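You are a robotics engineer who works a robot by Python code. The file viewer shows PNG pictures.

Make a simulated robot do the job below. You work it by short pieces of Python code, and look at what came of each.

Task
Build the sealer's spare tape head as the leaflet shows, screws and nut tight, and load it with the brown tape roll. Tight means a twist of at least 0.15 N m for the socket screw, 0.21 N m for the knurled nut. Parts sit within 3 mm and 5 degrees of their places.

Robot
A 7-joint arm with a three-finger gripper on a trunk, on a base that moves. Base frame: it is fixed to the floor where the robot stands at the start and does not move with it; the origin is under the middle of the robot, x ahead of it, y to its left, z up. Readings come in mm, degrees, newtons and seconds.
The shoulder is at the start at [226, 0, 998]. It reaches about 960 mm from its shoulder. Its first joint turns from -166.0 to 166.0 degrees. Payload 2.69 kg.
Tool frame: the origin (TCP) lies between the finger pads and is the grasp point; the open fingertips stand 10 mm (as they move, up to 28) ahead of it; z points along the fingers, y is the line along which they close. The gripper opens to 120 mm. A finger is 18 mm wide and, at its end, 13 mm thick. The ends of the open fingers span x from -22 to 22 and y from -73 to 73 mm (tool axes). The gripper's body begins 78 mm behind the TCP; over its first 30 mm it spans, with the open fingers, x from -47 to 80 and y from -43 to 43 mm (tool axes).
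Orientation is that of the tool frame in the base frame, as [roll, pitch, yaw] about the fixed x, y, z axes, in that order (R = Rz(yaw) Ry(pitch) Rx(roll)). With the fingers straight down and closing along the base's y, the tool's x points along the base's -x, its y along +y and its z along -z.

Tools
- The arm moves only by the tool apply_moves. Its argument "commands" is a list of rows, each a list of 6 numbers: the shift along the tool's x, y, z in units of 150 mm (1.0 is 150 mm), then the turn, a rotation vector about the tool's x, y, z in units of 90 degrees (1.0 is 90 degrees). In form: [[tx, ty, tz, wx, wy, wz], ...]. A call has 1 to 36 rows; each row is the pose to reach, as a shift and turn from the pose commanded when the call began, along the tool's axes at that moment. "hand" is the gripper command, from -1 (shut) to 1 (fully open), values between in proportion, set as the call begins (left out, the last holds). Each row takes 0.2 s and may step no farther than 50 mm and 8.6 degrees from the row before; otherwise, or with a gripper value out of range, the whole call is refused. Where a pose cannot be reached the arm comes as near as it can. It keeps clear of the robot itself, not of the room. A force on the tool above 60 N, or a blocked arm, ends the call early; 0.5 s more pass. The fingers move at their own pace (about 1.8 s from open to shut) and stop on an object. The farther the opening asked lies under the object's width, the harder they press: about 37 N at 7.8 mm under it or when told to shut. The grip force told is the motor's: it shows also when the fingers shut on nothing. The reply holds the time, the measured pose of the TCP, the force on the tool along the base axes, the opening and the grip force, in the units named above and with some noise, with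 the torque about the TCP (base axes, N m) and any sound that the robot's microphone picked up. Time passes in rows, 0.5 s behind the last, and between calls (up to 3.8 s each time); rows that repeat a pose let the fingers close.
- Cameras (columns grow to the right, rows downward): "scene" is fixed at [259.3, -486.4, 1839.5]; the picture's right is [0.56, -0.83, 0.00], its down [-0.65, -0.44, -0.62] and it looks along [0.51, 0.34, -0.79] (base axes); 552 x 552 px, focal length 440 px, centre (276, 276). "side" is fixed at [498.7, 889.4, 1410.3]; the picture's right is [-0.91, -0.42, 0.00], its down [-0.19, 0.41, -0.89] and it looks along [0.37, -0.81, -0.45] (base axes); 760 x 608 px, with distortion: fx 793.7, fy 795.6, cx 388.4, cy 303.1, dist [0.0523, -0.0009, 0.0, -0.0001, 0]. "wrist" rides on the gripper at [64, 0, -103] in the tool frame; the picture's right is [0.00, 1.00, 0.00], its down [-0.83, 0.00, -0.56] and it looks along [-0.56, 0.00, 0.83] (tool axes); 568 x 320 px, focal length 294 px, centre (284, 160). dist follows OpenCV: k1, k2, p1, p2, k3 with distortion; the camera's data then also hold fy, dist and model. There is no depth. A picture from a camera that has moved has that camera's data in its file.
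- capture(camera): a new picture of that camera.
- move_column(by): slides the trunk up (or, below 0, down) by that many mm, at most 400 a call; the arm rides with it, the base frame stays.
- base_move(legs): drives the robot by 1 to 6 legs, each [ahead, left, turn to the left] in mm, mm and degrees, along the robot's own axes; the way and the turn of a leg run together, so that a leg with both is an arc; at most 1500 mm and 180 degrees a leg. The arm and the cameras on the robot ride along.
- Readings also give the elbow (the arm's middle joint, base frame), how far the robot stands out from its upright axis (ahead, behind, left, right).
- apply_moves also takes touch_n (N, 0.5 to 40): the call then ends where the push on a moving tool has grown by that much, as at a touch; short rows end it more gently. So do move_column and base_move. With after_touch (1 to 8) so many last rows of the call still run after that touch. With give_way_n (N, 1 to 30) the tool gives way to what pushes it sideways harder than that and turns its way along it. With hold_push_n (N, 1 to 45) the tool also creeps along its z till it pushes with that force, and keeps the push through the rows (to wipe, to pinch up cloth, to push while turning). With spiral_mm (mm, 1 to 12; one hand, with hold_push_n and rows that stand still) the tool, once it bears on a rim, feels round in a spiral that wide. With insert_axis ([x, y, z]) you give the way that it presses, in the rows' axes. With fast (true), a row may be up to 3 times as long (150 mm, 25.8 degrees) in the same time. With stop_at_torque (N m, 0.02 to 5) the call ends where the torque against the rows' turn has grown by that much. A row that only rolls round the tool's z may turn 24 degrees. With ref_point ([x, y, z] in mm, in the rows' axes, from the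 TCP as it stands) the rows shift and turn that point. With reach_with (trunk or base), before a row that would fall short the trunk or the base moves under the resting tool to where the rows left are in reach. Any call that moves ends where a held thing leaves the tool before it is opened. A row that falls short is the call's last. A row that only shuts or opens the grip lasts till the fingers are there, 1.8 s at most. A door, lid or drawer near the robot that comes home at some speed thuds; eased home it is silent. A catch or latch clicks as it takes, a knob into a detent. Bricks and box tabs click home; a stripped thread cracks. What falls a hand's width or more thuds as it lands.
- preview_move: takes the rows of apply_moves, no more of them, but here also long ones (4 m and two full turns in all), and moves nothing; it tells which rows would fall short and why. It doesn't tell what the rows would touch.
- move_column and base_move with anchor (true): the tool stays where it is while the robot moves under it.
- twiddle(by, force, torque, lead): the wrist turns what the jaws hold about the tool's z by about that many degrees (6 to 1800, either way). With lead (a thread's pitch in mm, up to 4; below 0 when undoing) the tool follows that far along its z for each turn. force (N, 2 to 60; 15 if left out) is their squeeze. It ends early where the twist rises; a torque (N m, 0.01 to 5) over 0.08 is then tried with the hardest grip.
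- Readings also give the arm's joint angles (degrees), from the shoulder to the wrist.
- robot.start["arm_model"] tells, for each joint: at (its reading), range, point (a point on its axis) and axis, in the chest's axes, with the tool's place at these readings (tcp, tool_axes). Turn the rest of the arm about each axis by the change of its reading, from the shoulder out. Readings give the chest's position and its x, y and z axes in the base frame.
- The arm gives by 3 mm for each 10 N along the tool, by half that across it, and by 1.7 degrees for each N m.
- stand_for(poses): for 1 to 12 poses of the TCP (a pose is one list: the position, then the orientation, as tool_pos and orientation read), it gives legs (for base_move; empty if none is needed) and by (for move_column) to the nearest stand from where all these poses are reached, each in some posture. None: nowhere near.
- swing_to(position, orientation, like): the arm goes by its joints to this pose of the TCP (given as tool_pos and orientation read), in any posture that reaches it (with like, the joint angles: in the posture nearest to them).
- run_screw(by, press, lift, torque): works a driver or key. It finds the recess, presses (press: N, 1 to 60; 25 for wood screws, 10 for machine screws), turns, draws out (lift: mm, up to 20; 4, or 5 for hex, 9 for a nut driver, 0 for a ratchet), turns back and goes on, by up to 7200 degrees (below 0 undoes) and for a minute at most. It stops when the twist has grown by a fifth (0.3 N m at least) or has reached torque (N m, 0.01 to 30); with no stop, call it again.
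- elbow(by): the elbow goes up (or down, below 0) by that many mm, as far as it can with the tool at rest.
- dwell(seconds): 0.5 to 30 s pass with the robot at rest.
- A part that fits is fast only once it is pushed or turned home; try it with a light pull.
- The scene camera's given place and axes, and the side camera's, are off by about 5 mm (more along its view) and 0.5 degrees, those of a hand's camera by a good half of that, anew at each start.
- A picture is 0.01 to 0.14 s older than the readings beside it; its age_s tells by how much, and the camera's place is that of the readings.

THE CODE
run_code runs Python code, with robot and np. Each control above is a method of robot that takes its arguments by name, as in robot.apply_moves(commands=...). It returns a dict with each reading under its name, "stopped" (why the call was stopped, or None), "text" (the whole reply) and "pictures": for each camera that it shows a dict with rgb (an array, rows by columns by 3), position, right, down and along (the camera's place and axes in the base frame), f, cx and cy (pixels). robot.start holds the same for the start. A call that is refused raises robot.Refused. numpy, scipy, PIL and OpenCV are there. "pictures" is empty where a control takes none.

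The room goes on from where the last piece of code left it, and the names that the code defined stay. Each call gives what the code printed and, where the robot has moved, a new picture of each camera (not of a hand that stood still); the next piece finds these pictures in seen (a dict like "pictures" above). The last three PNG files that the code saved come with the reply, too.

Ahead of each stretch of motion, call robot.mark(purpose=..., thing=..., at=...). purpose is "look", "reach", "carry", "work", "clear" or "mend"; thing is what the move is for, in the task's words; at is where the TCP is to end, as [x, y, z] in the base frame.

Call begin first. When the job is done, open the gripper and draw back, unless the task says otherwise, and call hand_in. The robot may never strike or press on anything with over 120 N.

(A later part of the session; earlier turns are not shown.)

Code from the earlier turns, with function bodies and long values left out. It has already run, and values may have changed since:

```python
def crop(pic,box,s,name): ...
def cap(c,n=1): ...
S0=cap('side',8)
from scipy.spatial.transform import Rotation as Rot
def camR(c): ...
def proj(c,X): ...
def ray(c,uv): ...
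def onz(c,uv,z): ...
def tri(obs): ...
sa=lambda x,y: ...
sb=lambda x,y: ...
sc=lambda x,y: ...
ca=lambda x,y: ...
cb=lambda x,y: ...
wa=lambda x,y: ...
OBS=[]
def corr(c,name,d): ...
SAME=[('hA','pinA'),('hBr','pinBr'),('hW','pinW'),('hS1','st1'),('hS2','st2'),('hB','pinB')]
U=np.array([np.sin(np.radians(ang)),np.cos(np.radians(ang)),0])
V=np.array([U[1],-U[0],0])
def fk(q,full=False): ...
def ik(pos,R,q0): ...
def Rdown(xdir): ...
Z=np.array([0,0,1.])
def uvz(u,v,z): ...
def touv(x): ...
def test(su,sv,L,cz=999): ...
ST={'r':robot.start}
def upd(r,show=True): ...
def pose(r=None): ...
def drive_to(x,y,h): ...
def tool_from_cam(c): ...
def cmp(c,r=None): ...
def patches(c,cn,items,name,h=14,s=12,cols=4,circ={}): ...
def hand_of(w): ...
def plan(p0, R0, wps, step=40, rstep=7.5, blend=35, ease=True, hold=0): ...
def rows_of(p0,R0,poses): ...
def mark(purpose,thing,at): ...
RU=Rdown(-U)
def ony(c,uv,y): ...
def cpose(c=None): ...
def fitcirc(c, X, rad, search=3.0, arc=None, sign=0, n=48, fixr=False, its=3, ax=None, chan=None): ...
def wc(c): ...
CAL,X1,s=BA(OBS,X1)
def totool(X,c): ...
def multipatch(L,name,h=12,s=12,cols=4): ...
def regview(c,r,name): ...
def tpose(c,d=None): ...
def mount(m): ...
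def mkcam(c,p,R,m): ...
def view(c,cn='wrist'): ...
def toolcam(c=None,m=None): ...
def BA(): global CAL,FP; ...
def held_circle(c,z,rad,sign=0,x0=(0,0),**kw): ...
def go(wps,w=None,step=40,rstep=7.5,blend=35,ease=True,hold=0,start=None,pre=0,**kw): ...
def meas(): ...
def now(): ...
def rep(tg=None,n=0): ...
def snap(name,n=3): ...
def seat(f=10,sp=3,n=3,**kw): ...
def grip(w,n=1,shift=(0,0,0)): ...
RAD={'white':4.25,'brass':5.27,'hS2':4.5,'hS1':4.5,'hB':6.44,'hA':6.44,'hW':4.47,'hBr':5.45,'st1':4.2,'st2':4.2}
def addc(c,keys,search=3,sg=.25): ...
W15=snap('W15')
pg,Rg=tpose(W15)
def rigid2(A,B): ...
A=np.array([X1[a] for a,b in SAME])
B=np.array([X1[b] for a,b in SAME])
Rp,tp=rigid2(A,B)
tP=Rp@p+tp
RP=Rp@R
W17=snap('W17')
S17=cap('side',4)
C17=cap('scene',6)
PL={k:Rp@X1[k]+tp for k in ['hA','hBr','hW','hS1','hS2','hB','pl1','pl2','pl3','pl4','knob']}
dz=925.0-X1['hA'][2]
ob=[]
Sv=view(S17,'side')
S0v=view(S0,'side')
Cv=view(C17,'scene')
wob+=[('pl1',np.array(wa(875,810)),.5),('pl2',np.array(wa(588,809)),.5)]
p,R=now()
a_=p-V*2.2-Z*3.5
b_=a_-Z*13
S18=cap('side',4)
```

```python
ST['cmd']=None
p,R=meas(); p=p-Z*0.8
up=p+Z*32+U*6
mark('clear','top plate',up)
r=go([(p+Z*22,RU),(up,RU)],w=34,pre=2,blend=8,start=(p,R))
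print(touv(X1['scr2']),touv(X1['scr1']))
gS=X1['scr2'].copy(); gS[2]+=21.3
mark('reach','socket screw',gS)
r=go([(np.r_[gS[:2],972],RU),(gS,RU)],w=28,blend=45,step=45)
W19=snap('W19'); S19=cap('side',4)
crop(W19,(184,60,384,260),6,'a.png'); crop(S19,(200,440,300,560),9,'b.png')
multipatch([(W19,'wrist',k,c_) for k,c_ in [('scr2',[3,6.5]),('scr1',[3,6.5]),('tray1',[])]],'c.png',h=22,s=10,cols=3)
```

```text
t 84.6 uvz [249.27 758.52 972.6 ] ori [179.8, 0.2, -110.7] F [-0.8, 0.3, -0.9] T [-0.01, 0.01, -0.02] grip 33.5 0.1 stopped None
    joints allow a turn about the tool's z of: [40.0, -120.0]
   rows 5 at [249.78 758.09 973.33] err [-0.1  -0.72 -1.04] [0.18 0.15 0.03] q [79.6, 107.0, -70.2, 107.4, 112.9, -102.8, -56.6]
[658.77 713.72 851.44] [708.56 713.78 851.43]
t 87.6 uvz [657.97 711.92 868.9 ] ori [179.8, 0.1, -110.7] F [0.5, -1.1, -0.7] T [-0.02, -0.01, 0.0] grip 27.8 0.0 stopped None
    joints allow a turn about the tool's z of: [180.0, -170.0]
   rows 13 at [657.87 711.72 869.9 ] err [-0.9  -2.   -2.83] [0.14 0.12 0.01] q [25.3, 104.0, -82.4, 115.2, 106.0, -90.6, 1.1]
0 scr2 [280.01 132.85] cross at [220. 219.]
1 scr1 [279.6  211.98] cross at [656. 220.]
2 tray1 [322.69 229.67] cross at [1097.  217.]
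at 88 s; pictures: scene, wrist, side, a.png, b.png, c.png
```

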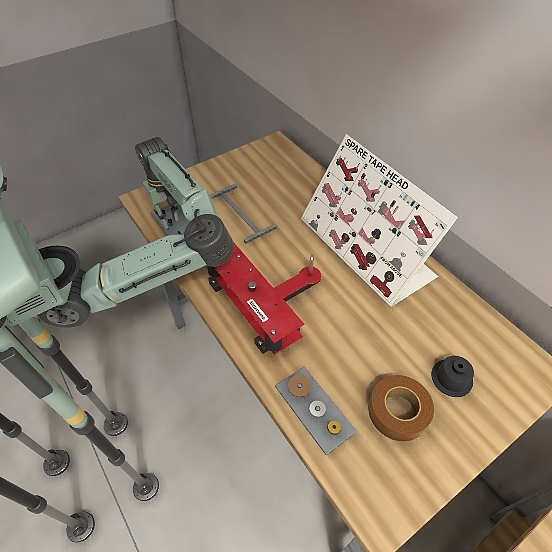

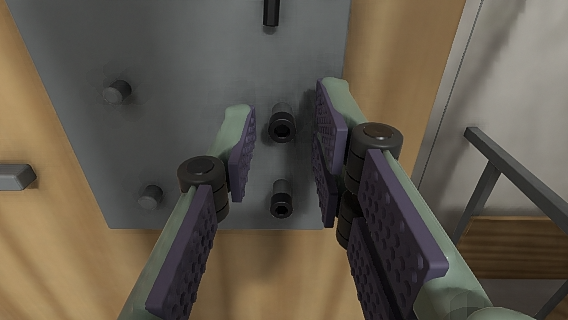

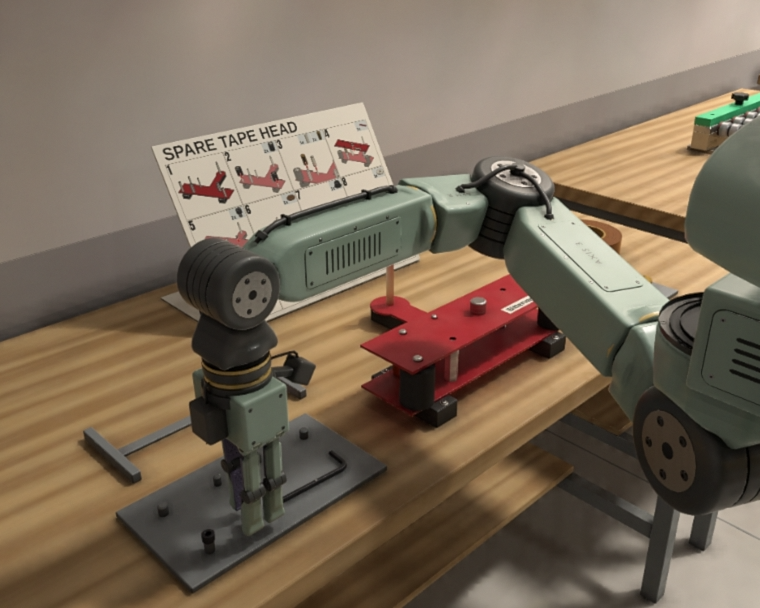

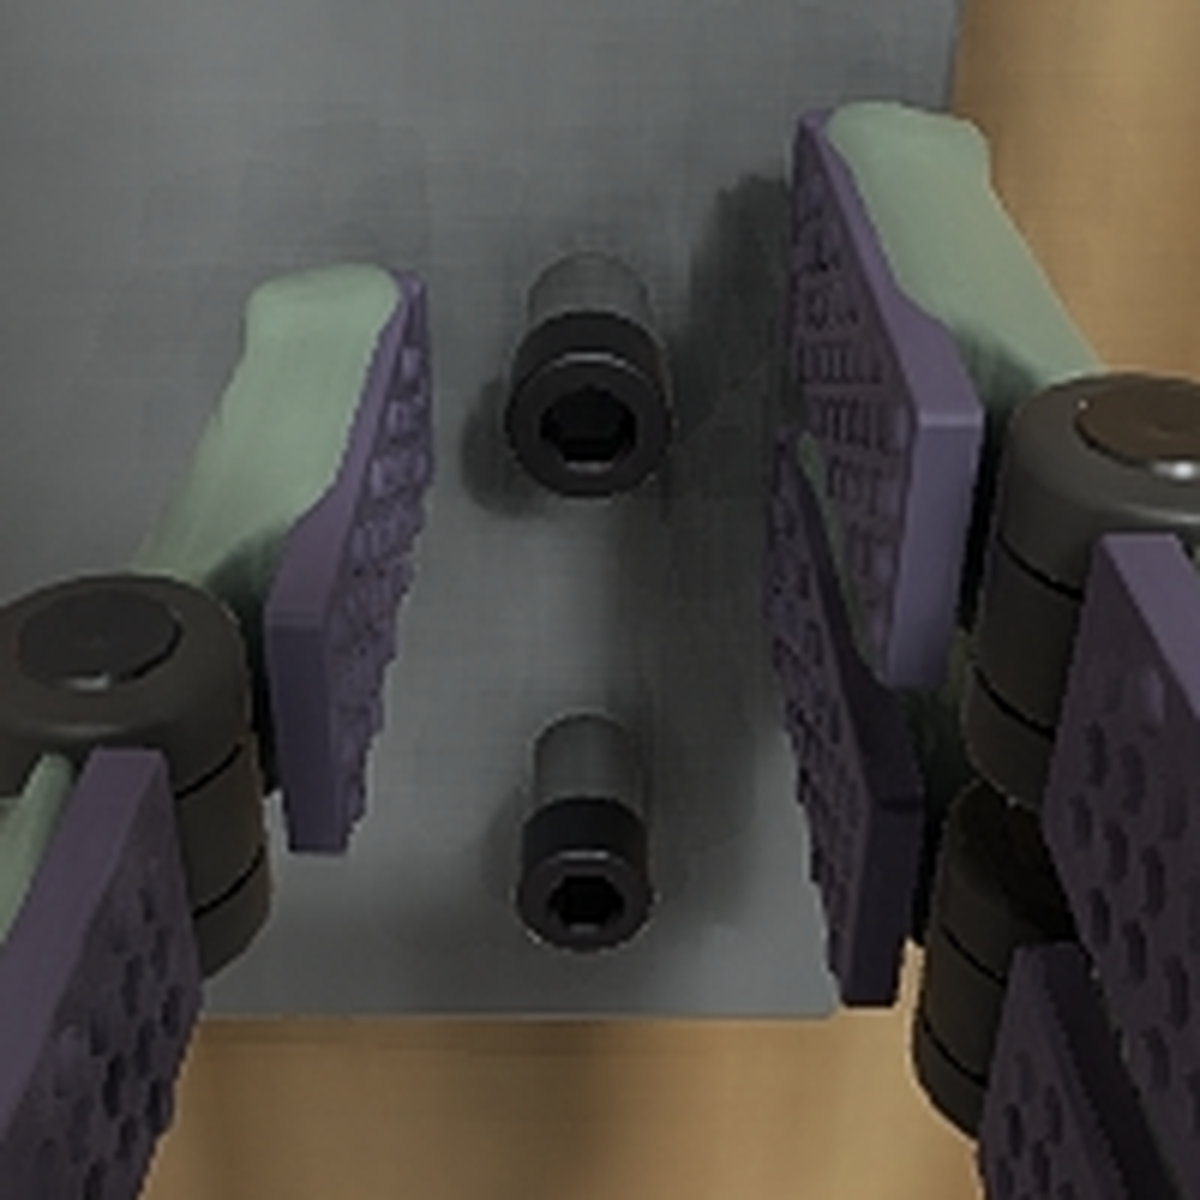

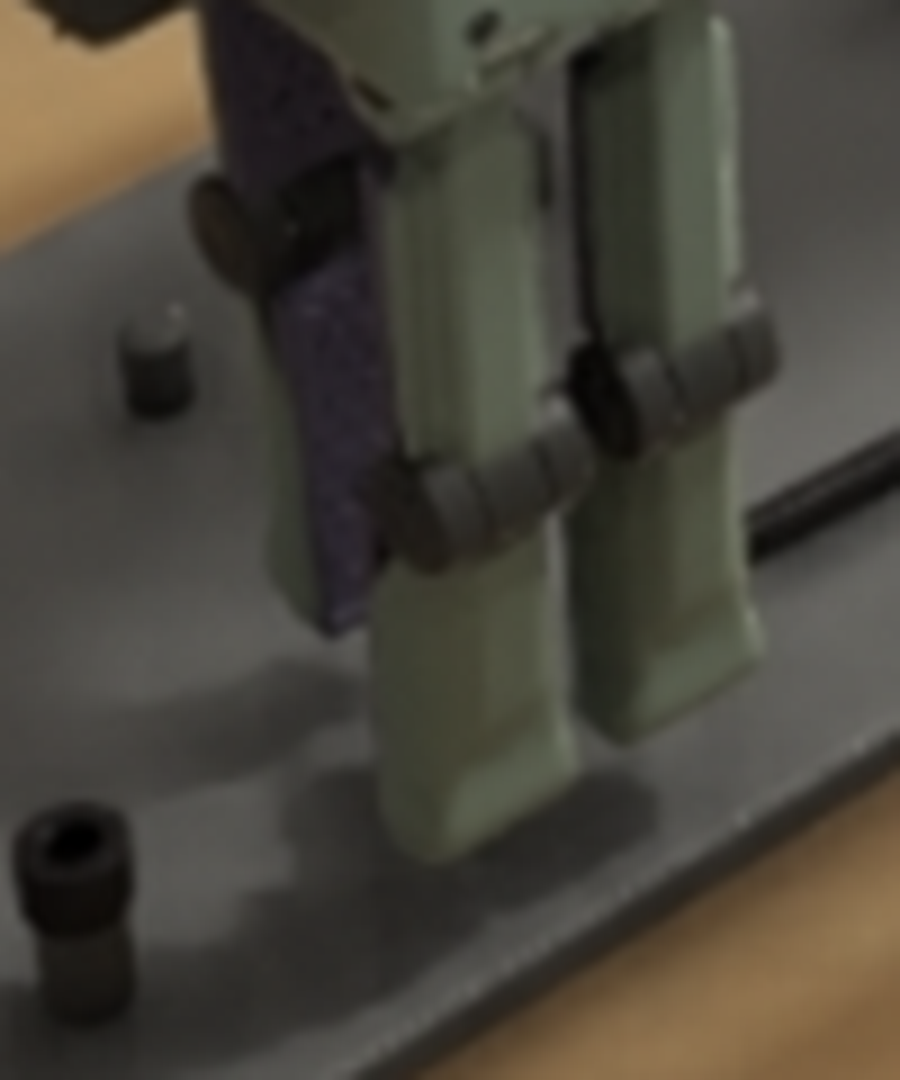

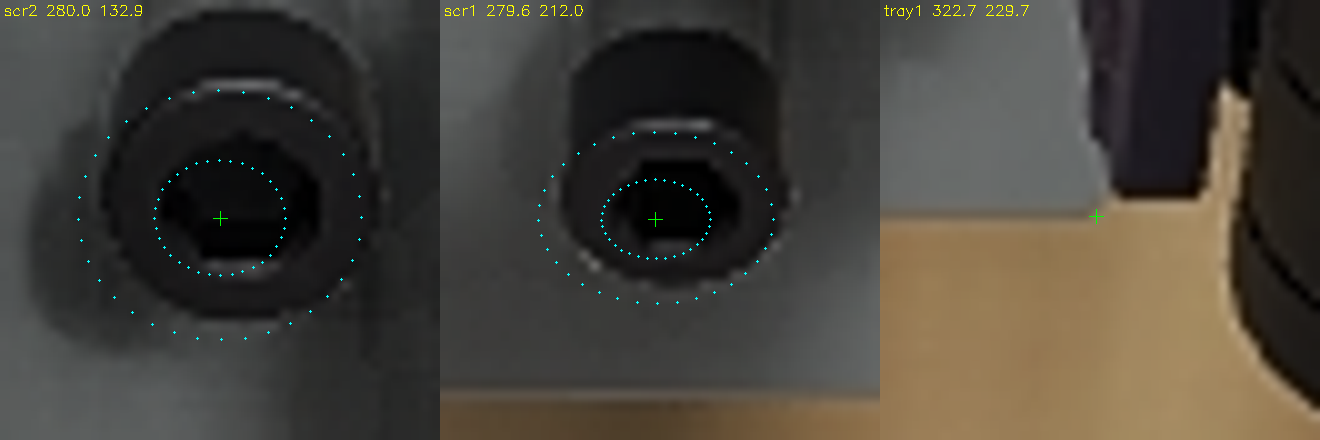

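```python
for k,uv,sg in [('scr2',(282.1,131.25),.3),('scr1',(281.9,210.5),.3),('tray1',(324.0,229.5),.8)]: OBS.append((k,'wrist',W19,uv,sg))
BA()
for k in ['scr2','scr1','st1','st2','hA']: print(k,touv(X1[k]))
p,R=tpose(W19); print('screw in tool',(X1['scr2']-p)@R)
zt=((X1['scr2']-p)@R)[2]
held_circle(W19,zt+0.4,6.4,1,(0,-1),arc=(100,260),search=3)
held_circle(W19,zt+8,6.5,1,(0,-1),arc=(-60,60),search=3,fixr=True)
tc=toolcam(W19)
for q,y in [((427,283),-14.3),((436,470),-14.3),((797,120),14.3),((780,437),14.3)]: print(ony(tc,(184+q[0]/6,60+q[1]/6),y))
Sv=view(S19,'side')
for P_ in [(-22,14,28),(-22,27,28),(-4,27,28),(4,27,28),(22,27,28),(-9,-14,28)]: print(P_,(proj(Sv,p+R@np.array(P_))-[200,440])*9)
```

```text
cost 77.6 n 539 {'side': array([-2.6 , -1.14,  8.9 ,  0.12,  0.07,  0.13]), 'scene': array([-1.46, -6.77,  3.94, -0.1 , -0.38, -0.21]), 'wrist': array([-0.99, -1.4 ,  2.03, -0.09,  0.25, -0.22])} fingers [ 8.86  4.25 21.82  0.39  8.11 23.38]
W11 [590.94 793.86 879.49] cam-true [-0.32 -0.11  0.37] read-true [-0.05  1.1  -0.79] rot [-0.01  0.01 -0.  ]
W12 [326.68 787.67 983.04] cam-true [ 0.41 -0.08  1.27] read-true [-0.6   0.4   0.56] rot [-0.03  0.05 -0.02]
W13 [647.39 793.11 878.79] cam-true [-0.68 -0.52  0.96] read-true [ 0.94 -1.26 -0.59] rot [-0.01  0.01 -0.01]
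W14 [386.96 789.21 982.07] cam-true [0.09 0.15 0.54] read-true [-0.47  1.04  0.43] rot [ 0.02 -0.01  0.02]
W15 [573.94 927.27 870.85] cam-true [1.15 0.93 0.88] read-true [ 0.18  0.08 -0.25] rot [0.01 0.01 0.  ]
W19 [658.34 712.6  870.24] cam-true [-0.58 -1.07  0.67] read-true [-0.37 -0.68 -1.34] rot [-0.   -0.   -0.01]
scr2 [658.69 713.64 851.31]
scr1 [708.43 713.46 851.29]
st1 [324.36 733.42 907.53]
st2 [164.63 778.46 907.47]
hA [724.03 898.25 839.42]
screw in tool [-0.3  -1.08 18.92]
held circle [-0.6  -1.06 19.32] 6.27 0.1
held circle [-0.73 -1.12 26.92] 6.5 0.09
[  5.51 -14.3   32.45]
[-11.99 -14.3   32.65]
[20.41 14.3  29.09]
[-4.02 14.3  24.55]
(-22, 14, 28) [375.27 840.41]
(-22, 27, 28) [444.04 899.67]
(-4, 27, 28) [577.05 817.76]
(4, 27, 28) [634.9  782.16]
(22, 27, 28) [762.34 703.76]
(-9, -14, 28) [327.45 661.3 ]
at 88 s; pictures: none, as the robot has not moved
```

```python
ST['cmd']=tpose(W19)
r=grip(0,n=3,shift=(-0.5,-1.7,-1.6))
W20=snap('W20')
p,R=now()
h1=X1['st1'].copy(); h1[2]=911.4
mark('carry','socket screw',h1+Z*33)
r=go([(p+Z*25,R),(p+Z*105-U*15,R),(h1+Z*62+U*40,RU),(h1+Z*55,RU)],blend=30)
W21=snap('W21'); S21=cap('side',4)
crop(W21,(184,40,384,240),6,'a.png'); crop(S21,(410,270,500,370),11,'b.png'); crop(W20,(234,80,334,180),8,'c.png')
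```

```text
t 88.2 uvz [657.92 713.75 873.7 ] ori [179.8, 0.1, -110.7] F [-0.2, -0.9, -0.2] T [0.0, -0.01, 0.0] grip 10.6 16.1 stopped None
    mean force: [0.37, 0.19, -0.04] | joints allow a turn about the tool's z of: [180.0, -170.0]
   at [658.16 714.16 873.21] tilt [ 0.12 -0.17]
t 91.3 uvz [323.62 732.62 968.1 ] ori [-179.9, -0.2, -110.9] F [0.5, 1.4, 0.1] T [0.0, 0.0, 0.02] grip 10.6 36.7 stopped None
    joints allow a turn about the tool's z of: [50.0, -130.0]
   rows 13 at [323.88 732.65 968.88] err [-0.48 -0.77  2.48] [-0.04 -0.24 -0.06] q [75.3, 105.9, -66.6, 116.5, 115.0, -102.8, -42.7]
at 91 s; pictures: scene, wrist, side, a.png, b.png, c.png
```

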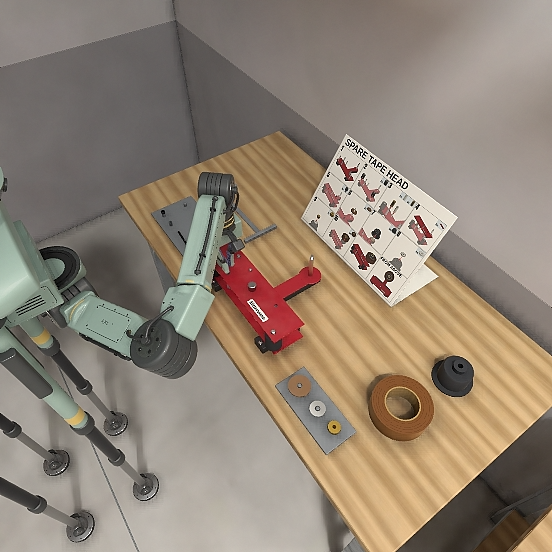

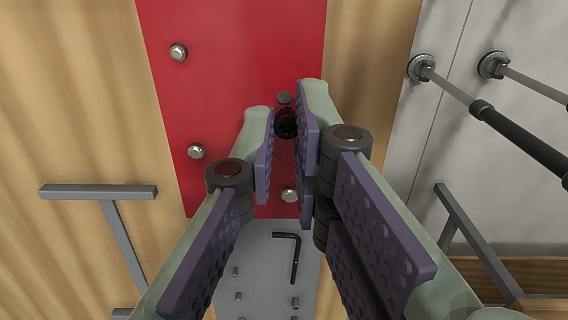

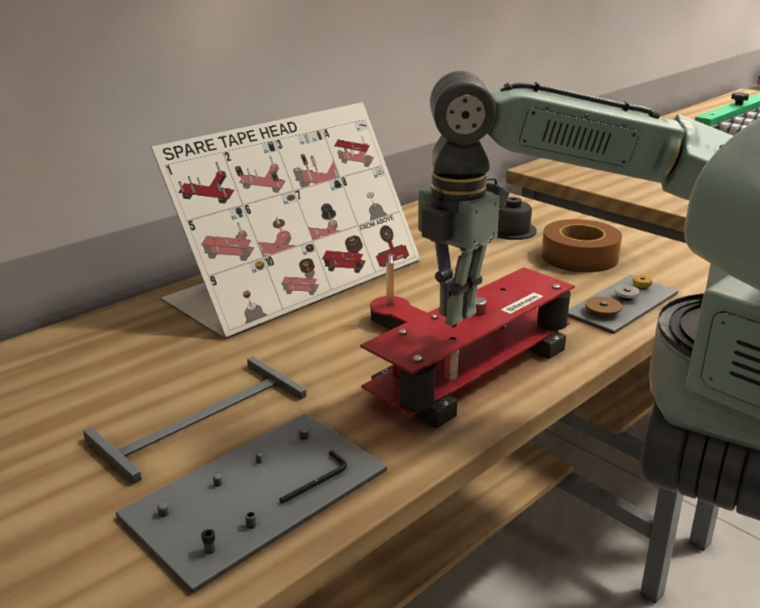

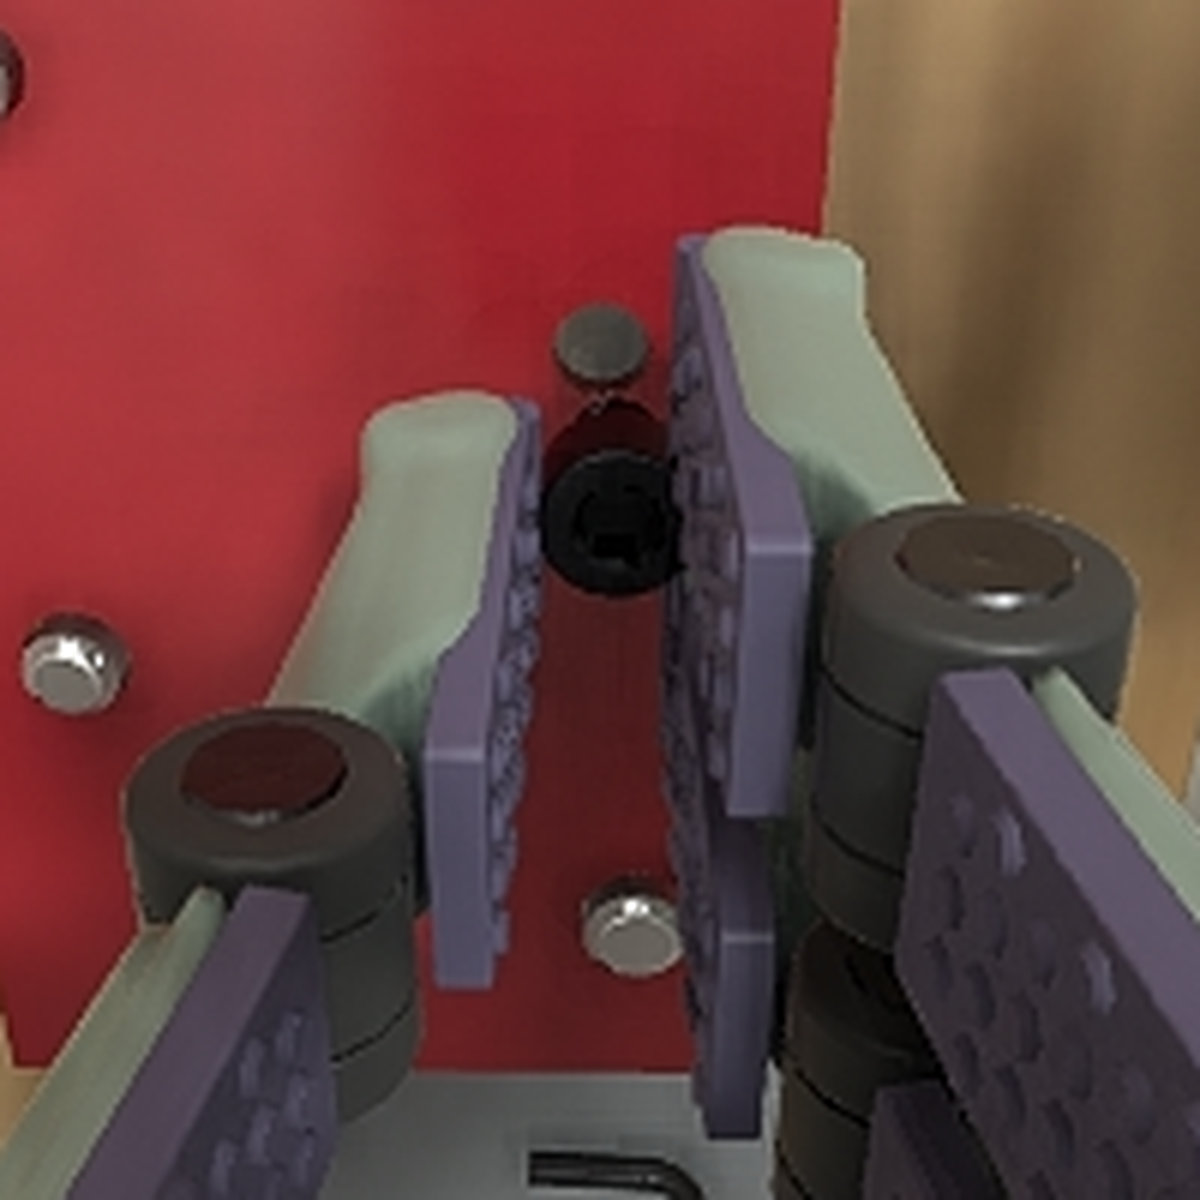

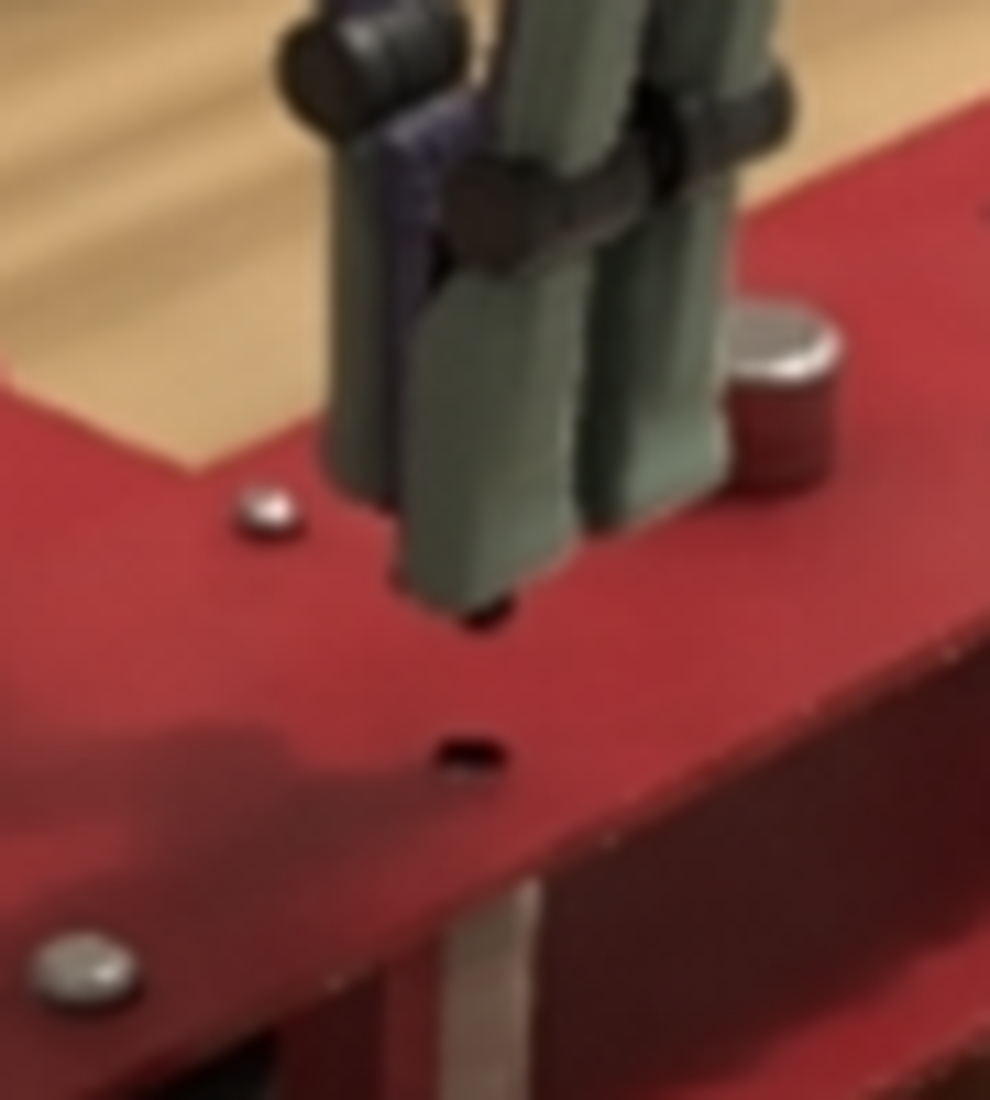

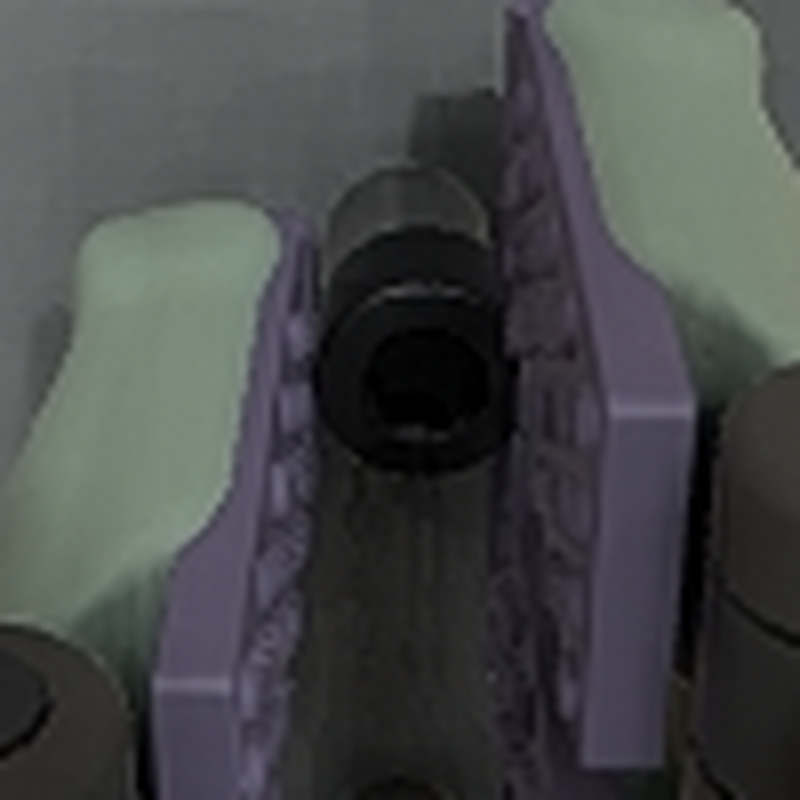

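```python
multipatch([(W21,'wrist',k,c_) for k,c_ in [('pinW',[2.2]),('pinBr',[3]),('pinA',[3.7]),(h1,[4.5])]],'a.png',h=14,s=12)
Hs=held_circle(W21,22.1,6.3,1,(0,1),arc=(110,250),search=2,fixr=True)
held_circle(W21,29.7,6.5,1,(0,1),arc=(-50,50),search=2,fixr=True)
held_circle(W20,22.1,6.3,1,(0,1),arc=(110,250),search=2,fixr=True)
X,rr,e=fitcirc(view(W21),h1,4.5,search=3); print(touv(X),rr,e,proj(view(W21),X))
p,R=tpose(W21); Sv=view(S21,'side')
for z in [38,40,42,44]: print(z,(proj(Sv,p+R@np.array([0,1,z]))-[410,270])*11)
print((proj(Sv,h1)-[410,270])*11)
```

```text
0 pinW [176.15  54.95] cross at [170. 167.]
1 pinBr [194.31 153.99] cross at [508. 168.]
2 pinA [289.52 197.48] cross at [834. 174.]
3  [283.06  99.64] cross at [1177.  164.]
held circle [-0.22  1.15 22.1 ] 6.3 0.09
held circle [ 0.58  1.82 29.7 ] 6.5 0.19
held circle [-0.2   1.14 22.1 ] 6.3 0.09
[323.59 732.79 911.4 ] 4.531518424809836 0.09567459221698149 [284.19  98.37]
38 [489.44 608.99]
40 [488.86 624.29]
42 [488.29 639.56]
44 [487.71 654.81]
[468.51 753.77]
at 91 s; pictures: a.png
```

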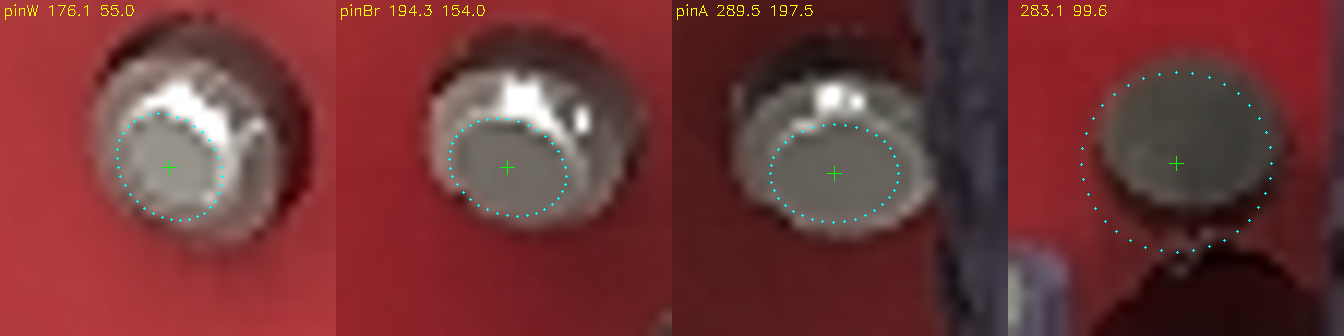

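```python
ST['cmd']=tpose(W21)
aim=uvz(324.05,733.1,0)
t=aim-RU@np.array([0,1.1,0]); t[2]=954.5
t2=t.copy(); t2[2]=943
r=go([(t,RU),(t2,RU)],step=2.5,ease=False,blend=1,touch_n=5)
W22=snap('W22'); S22=cap('side',4)
crop(W22,(184,40,384,240),6,'a.png'); crop(S22,(410,270,500,370),11,'b.png')
```

```text
t 94.0 uvz [324.14 735.1  946.7 ] ori [-179.9, -0.2, -110.9] F [0.0, -1.5, 0.9] T [-0.03, -0.06, 0.02] grip 10.6 36.8 stopped stopped in row 11: the force on the tool changed by as much as was asked; the commanded pose now lies on the row's line, as far along as the tool got
    joints allow a turn about the tool's z of: [70.0, -130.0] | stopped in row 11: the force on the tool changed by as much as was asked; the commanded pose now lies on the row's line, as far along as the tool got
   rows 11 at [324.42 734.94 946.94] err [0.37 0.74 3.94] [-0.08 -0.22 -0.07] q [75.3, 103.8, -68.6, 118.2, 112.5, -101.5, -42.1]
at 94 s; pictures: scene, wrist, side, a.png, b.png
```

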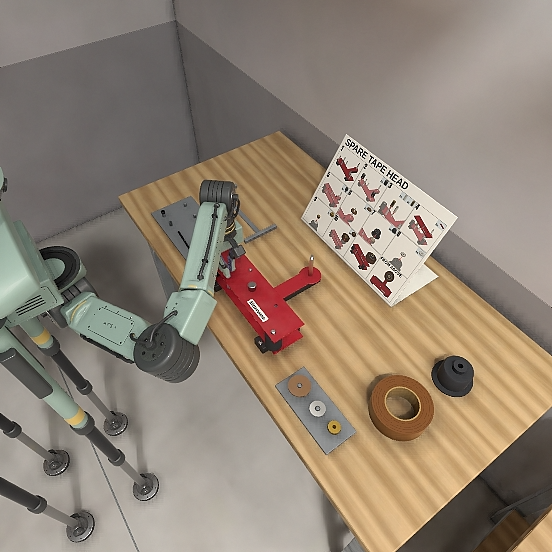

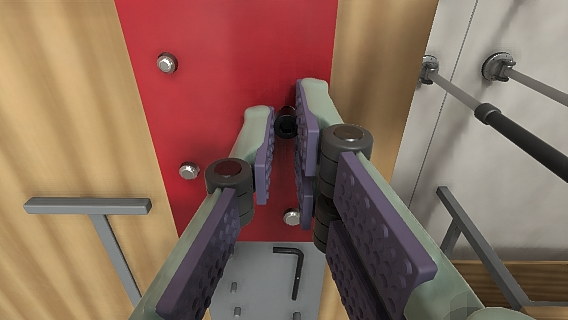

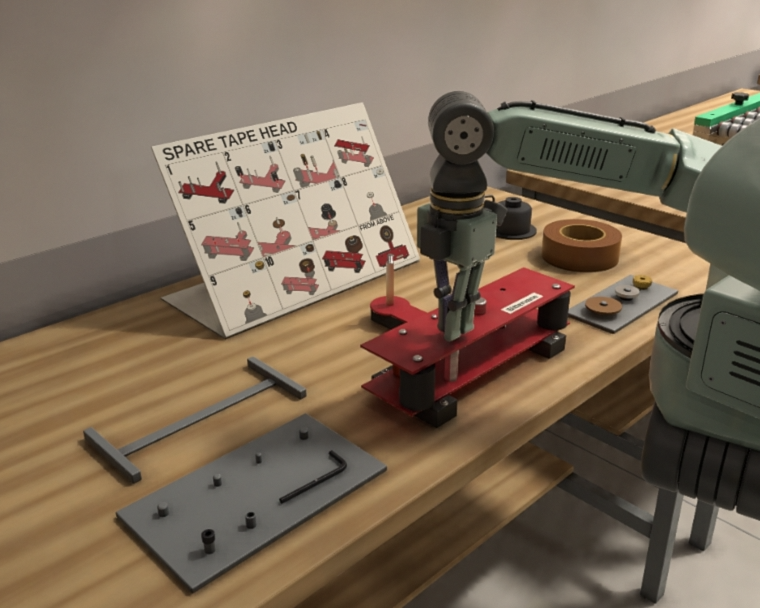

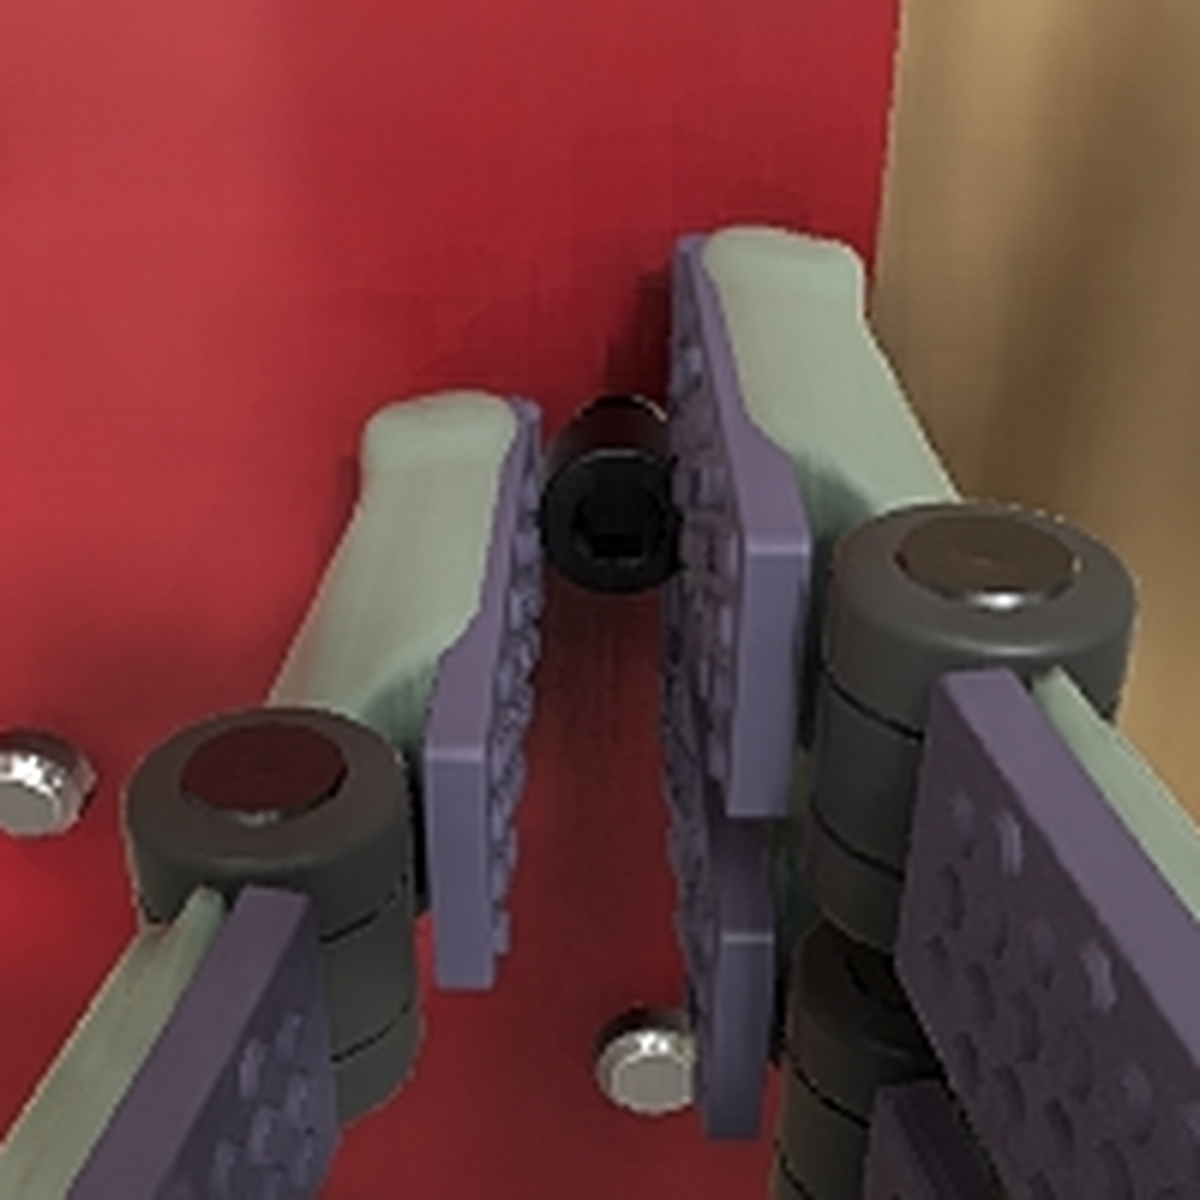

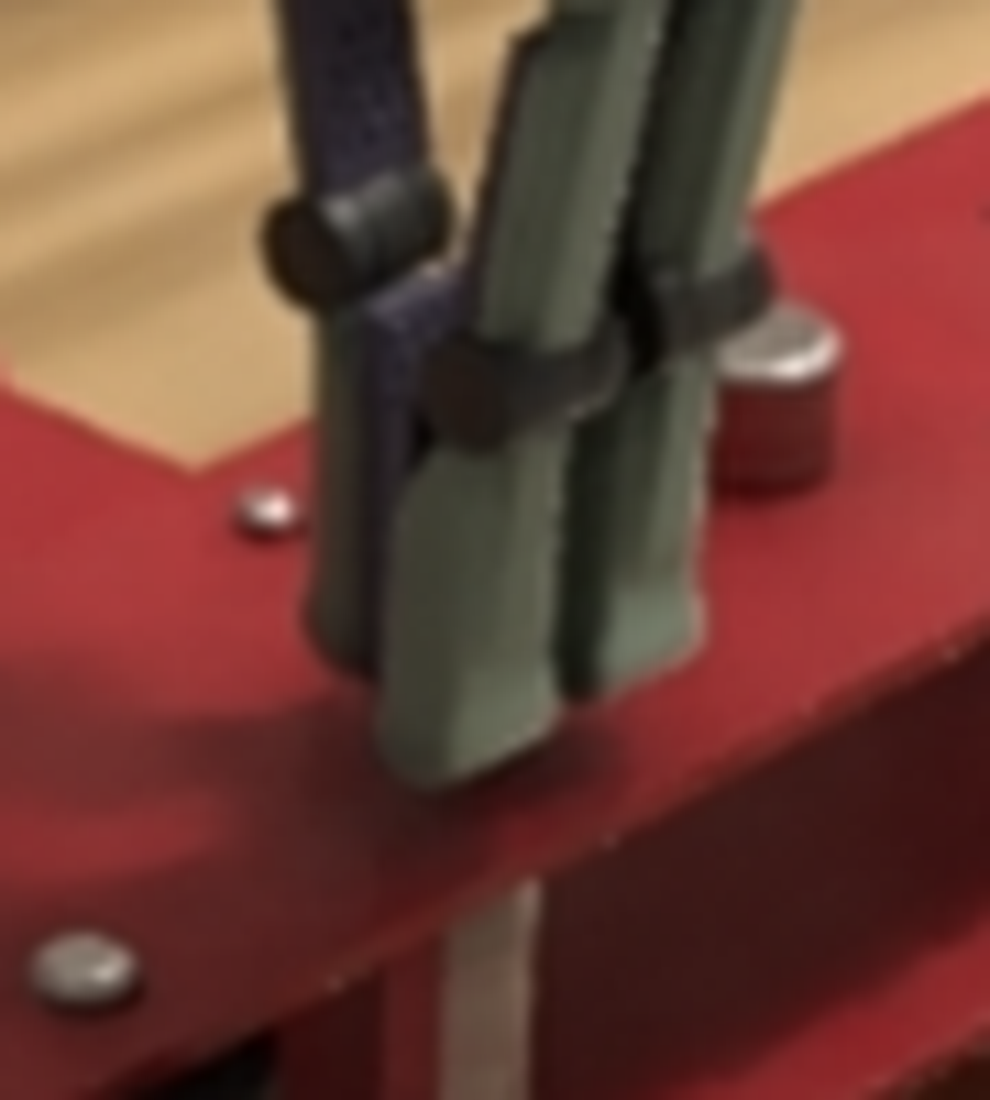

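```python
for a in (200,-125):
    n=int(abs(a)/20)+1; rows=[[0,0,0,0,0,a/90*(i+1)/n] for i in range(n)]
    print(a,robot.preview_move(commands=rows)['text'])
print(ST['r']['text'])
multipatch([(W22,'wrist',k,c_) for k,c_ in [('pinW',[2.2]),('pinBr',[3]),('pinA',[3.7])]],'a.png',h=14,s=12)
```

```text
200 every row is in reach
-125 every row is in reach
time_s: 94.0
tool_pos: [802.3, 41.9, 946.7]
orientation: [-179.9, -0.2, -110.9]
contact_force: [0.0, -1.5, 0.9]
wrist_torque: [-0.03, -0.06, 0.02]
grip_width: 10.6
grip_force: 36.8
joint angles: [75.3, 103.8, -68.6, 118.2, 112.5, -101.5, -42.1]
elbow: [475.6, -88.9, 1097.9]
joints allow a turn about the tool's z of: [70.0, -130.0]
trunk travel left (down, up): [-576.0, 37.0]
robot x, y, heading: [269.2, 340.8, -20.5]
stands out: [656.0, 306.0, 306.0, 398.0]
chest position: [385.1, 293.9, 997.9]
chest axes: [[0.9355, -0.3532, 0.0], [0.3532, 0.9355, 0.0], [0.0, 0.0, 1.0]]
stopped in row 11: the force on the tool changed by as much as was asked; the commanded pose now lies on the row's line, as far along as the tool got
0 pinW [166.16  66.29] cross at [170. 172.]
1 pinBr [188.4  174.15] cross at [509. 170.]
2 pinA [293.79 219.87] cross at [837. 166.]
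at 94 s; pictures: scene, wrist, side, a.png
```

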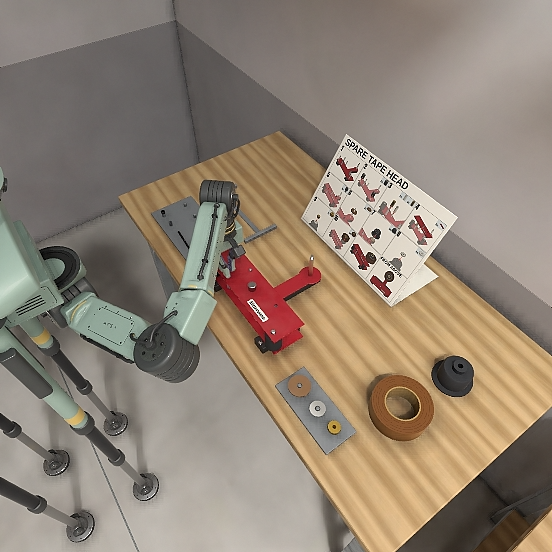

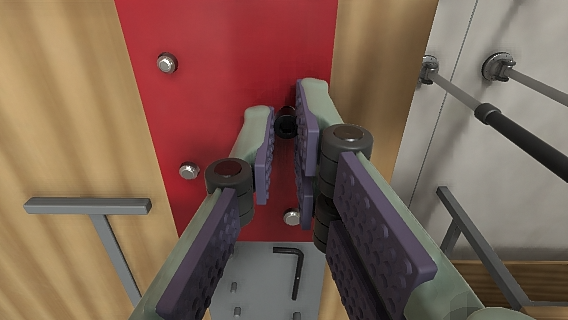

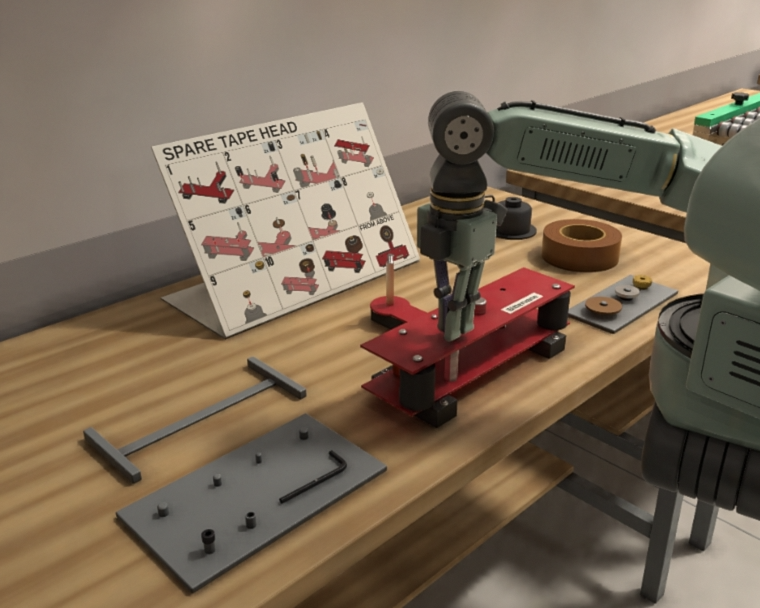

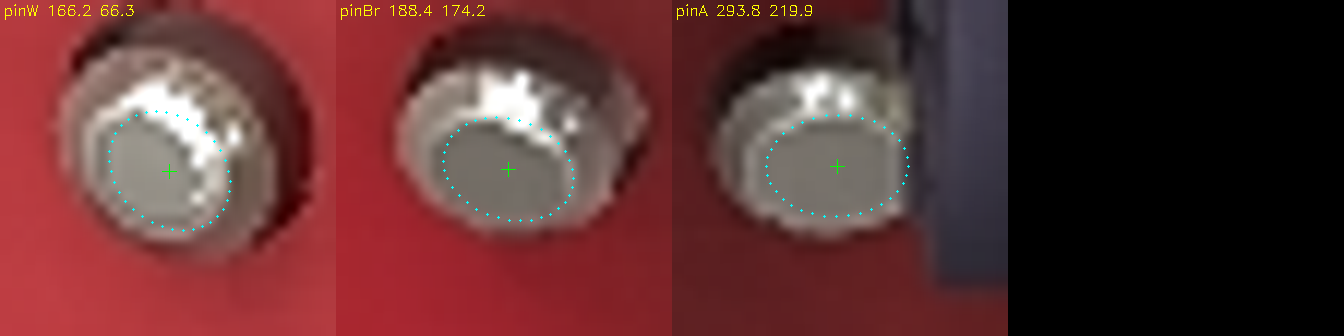

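```python
mark('work','socket screw',meas()[0]-Z*2.5)
r=upd(robot.twiddle(by=720,lead=1.25,torque=0.22,force=15)); ST['cmd']=None; rep(); print(r['text'])
W23=snap('W23'); S23=cap('side',4)
crop(W23,(184,40,384,240),6,'a.png'); crop(S23,(410,270,500,370),11,'b.png')
```

```text
t 158.2 uvz [324.08 734.38 942.2 ] ori [-179.9, 0.4, -111.1] F [-0.9, -0.6, -0.7] T [0.0, -0.02, -0.05] grip 17.6 0.0 stopped None
    mean force: [0.16, -0.05, -0.03] | fingers rolled: 720.0 | strokes: 9
   at [324.34 734.18 943.54] tilt [0.34 0.08]
time_s: 158.2
tool_pos: [801.6, 42.1, 942.2]
orientation: [-179.9, 0.4, -111.1]
contact_force: [-0.9, -0.6, -0.7]
mean force: [0.16, -0.05, -0.03]
wrist_torque: [0.0, -0.02, -0.05]
grip_width: 17.6
grip_force: 0.0
joint angles: [69.5, 89.1, -61.5, 119.1, 104.1, -114.8, -37.0]
elbow: [506.3, -98.3, 1020.4]
trunk travel left (down, up): [-576.0, 38.0]
robot x, y, heading: [269.2, 340.8, -20.5]
stands out: [656.0, 306.0, 306.0, 400.0]
chest position: [385.7, 295.7, 1006.8]
chest axes: [[0.9355, -0.3533, 0.0], [0.3533, 0.9355, 0.0], [0.0, 0.0, 1.0]]
fingers rolled: 720.0
strokes: 9
at 158 s; pictures: scene, wrist, side, a.png, b.png
```

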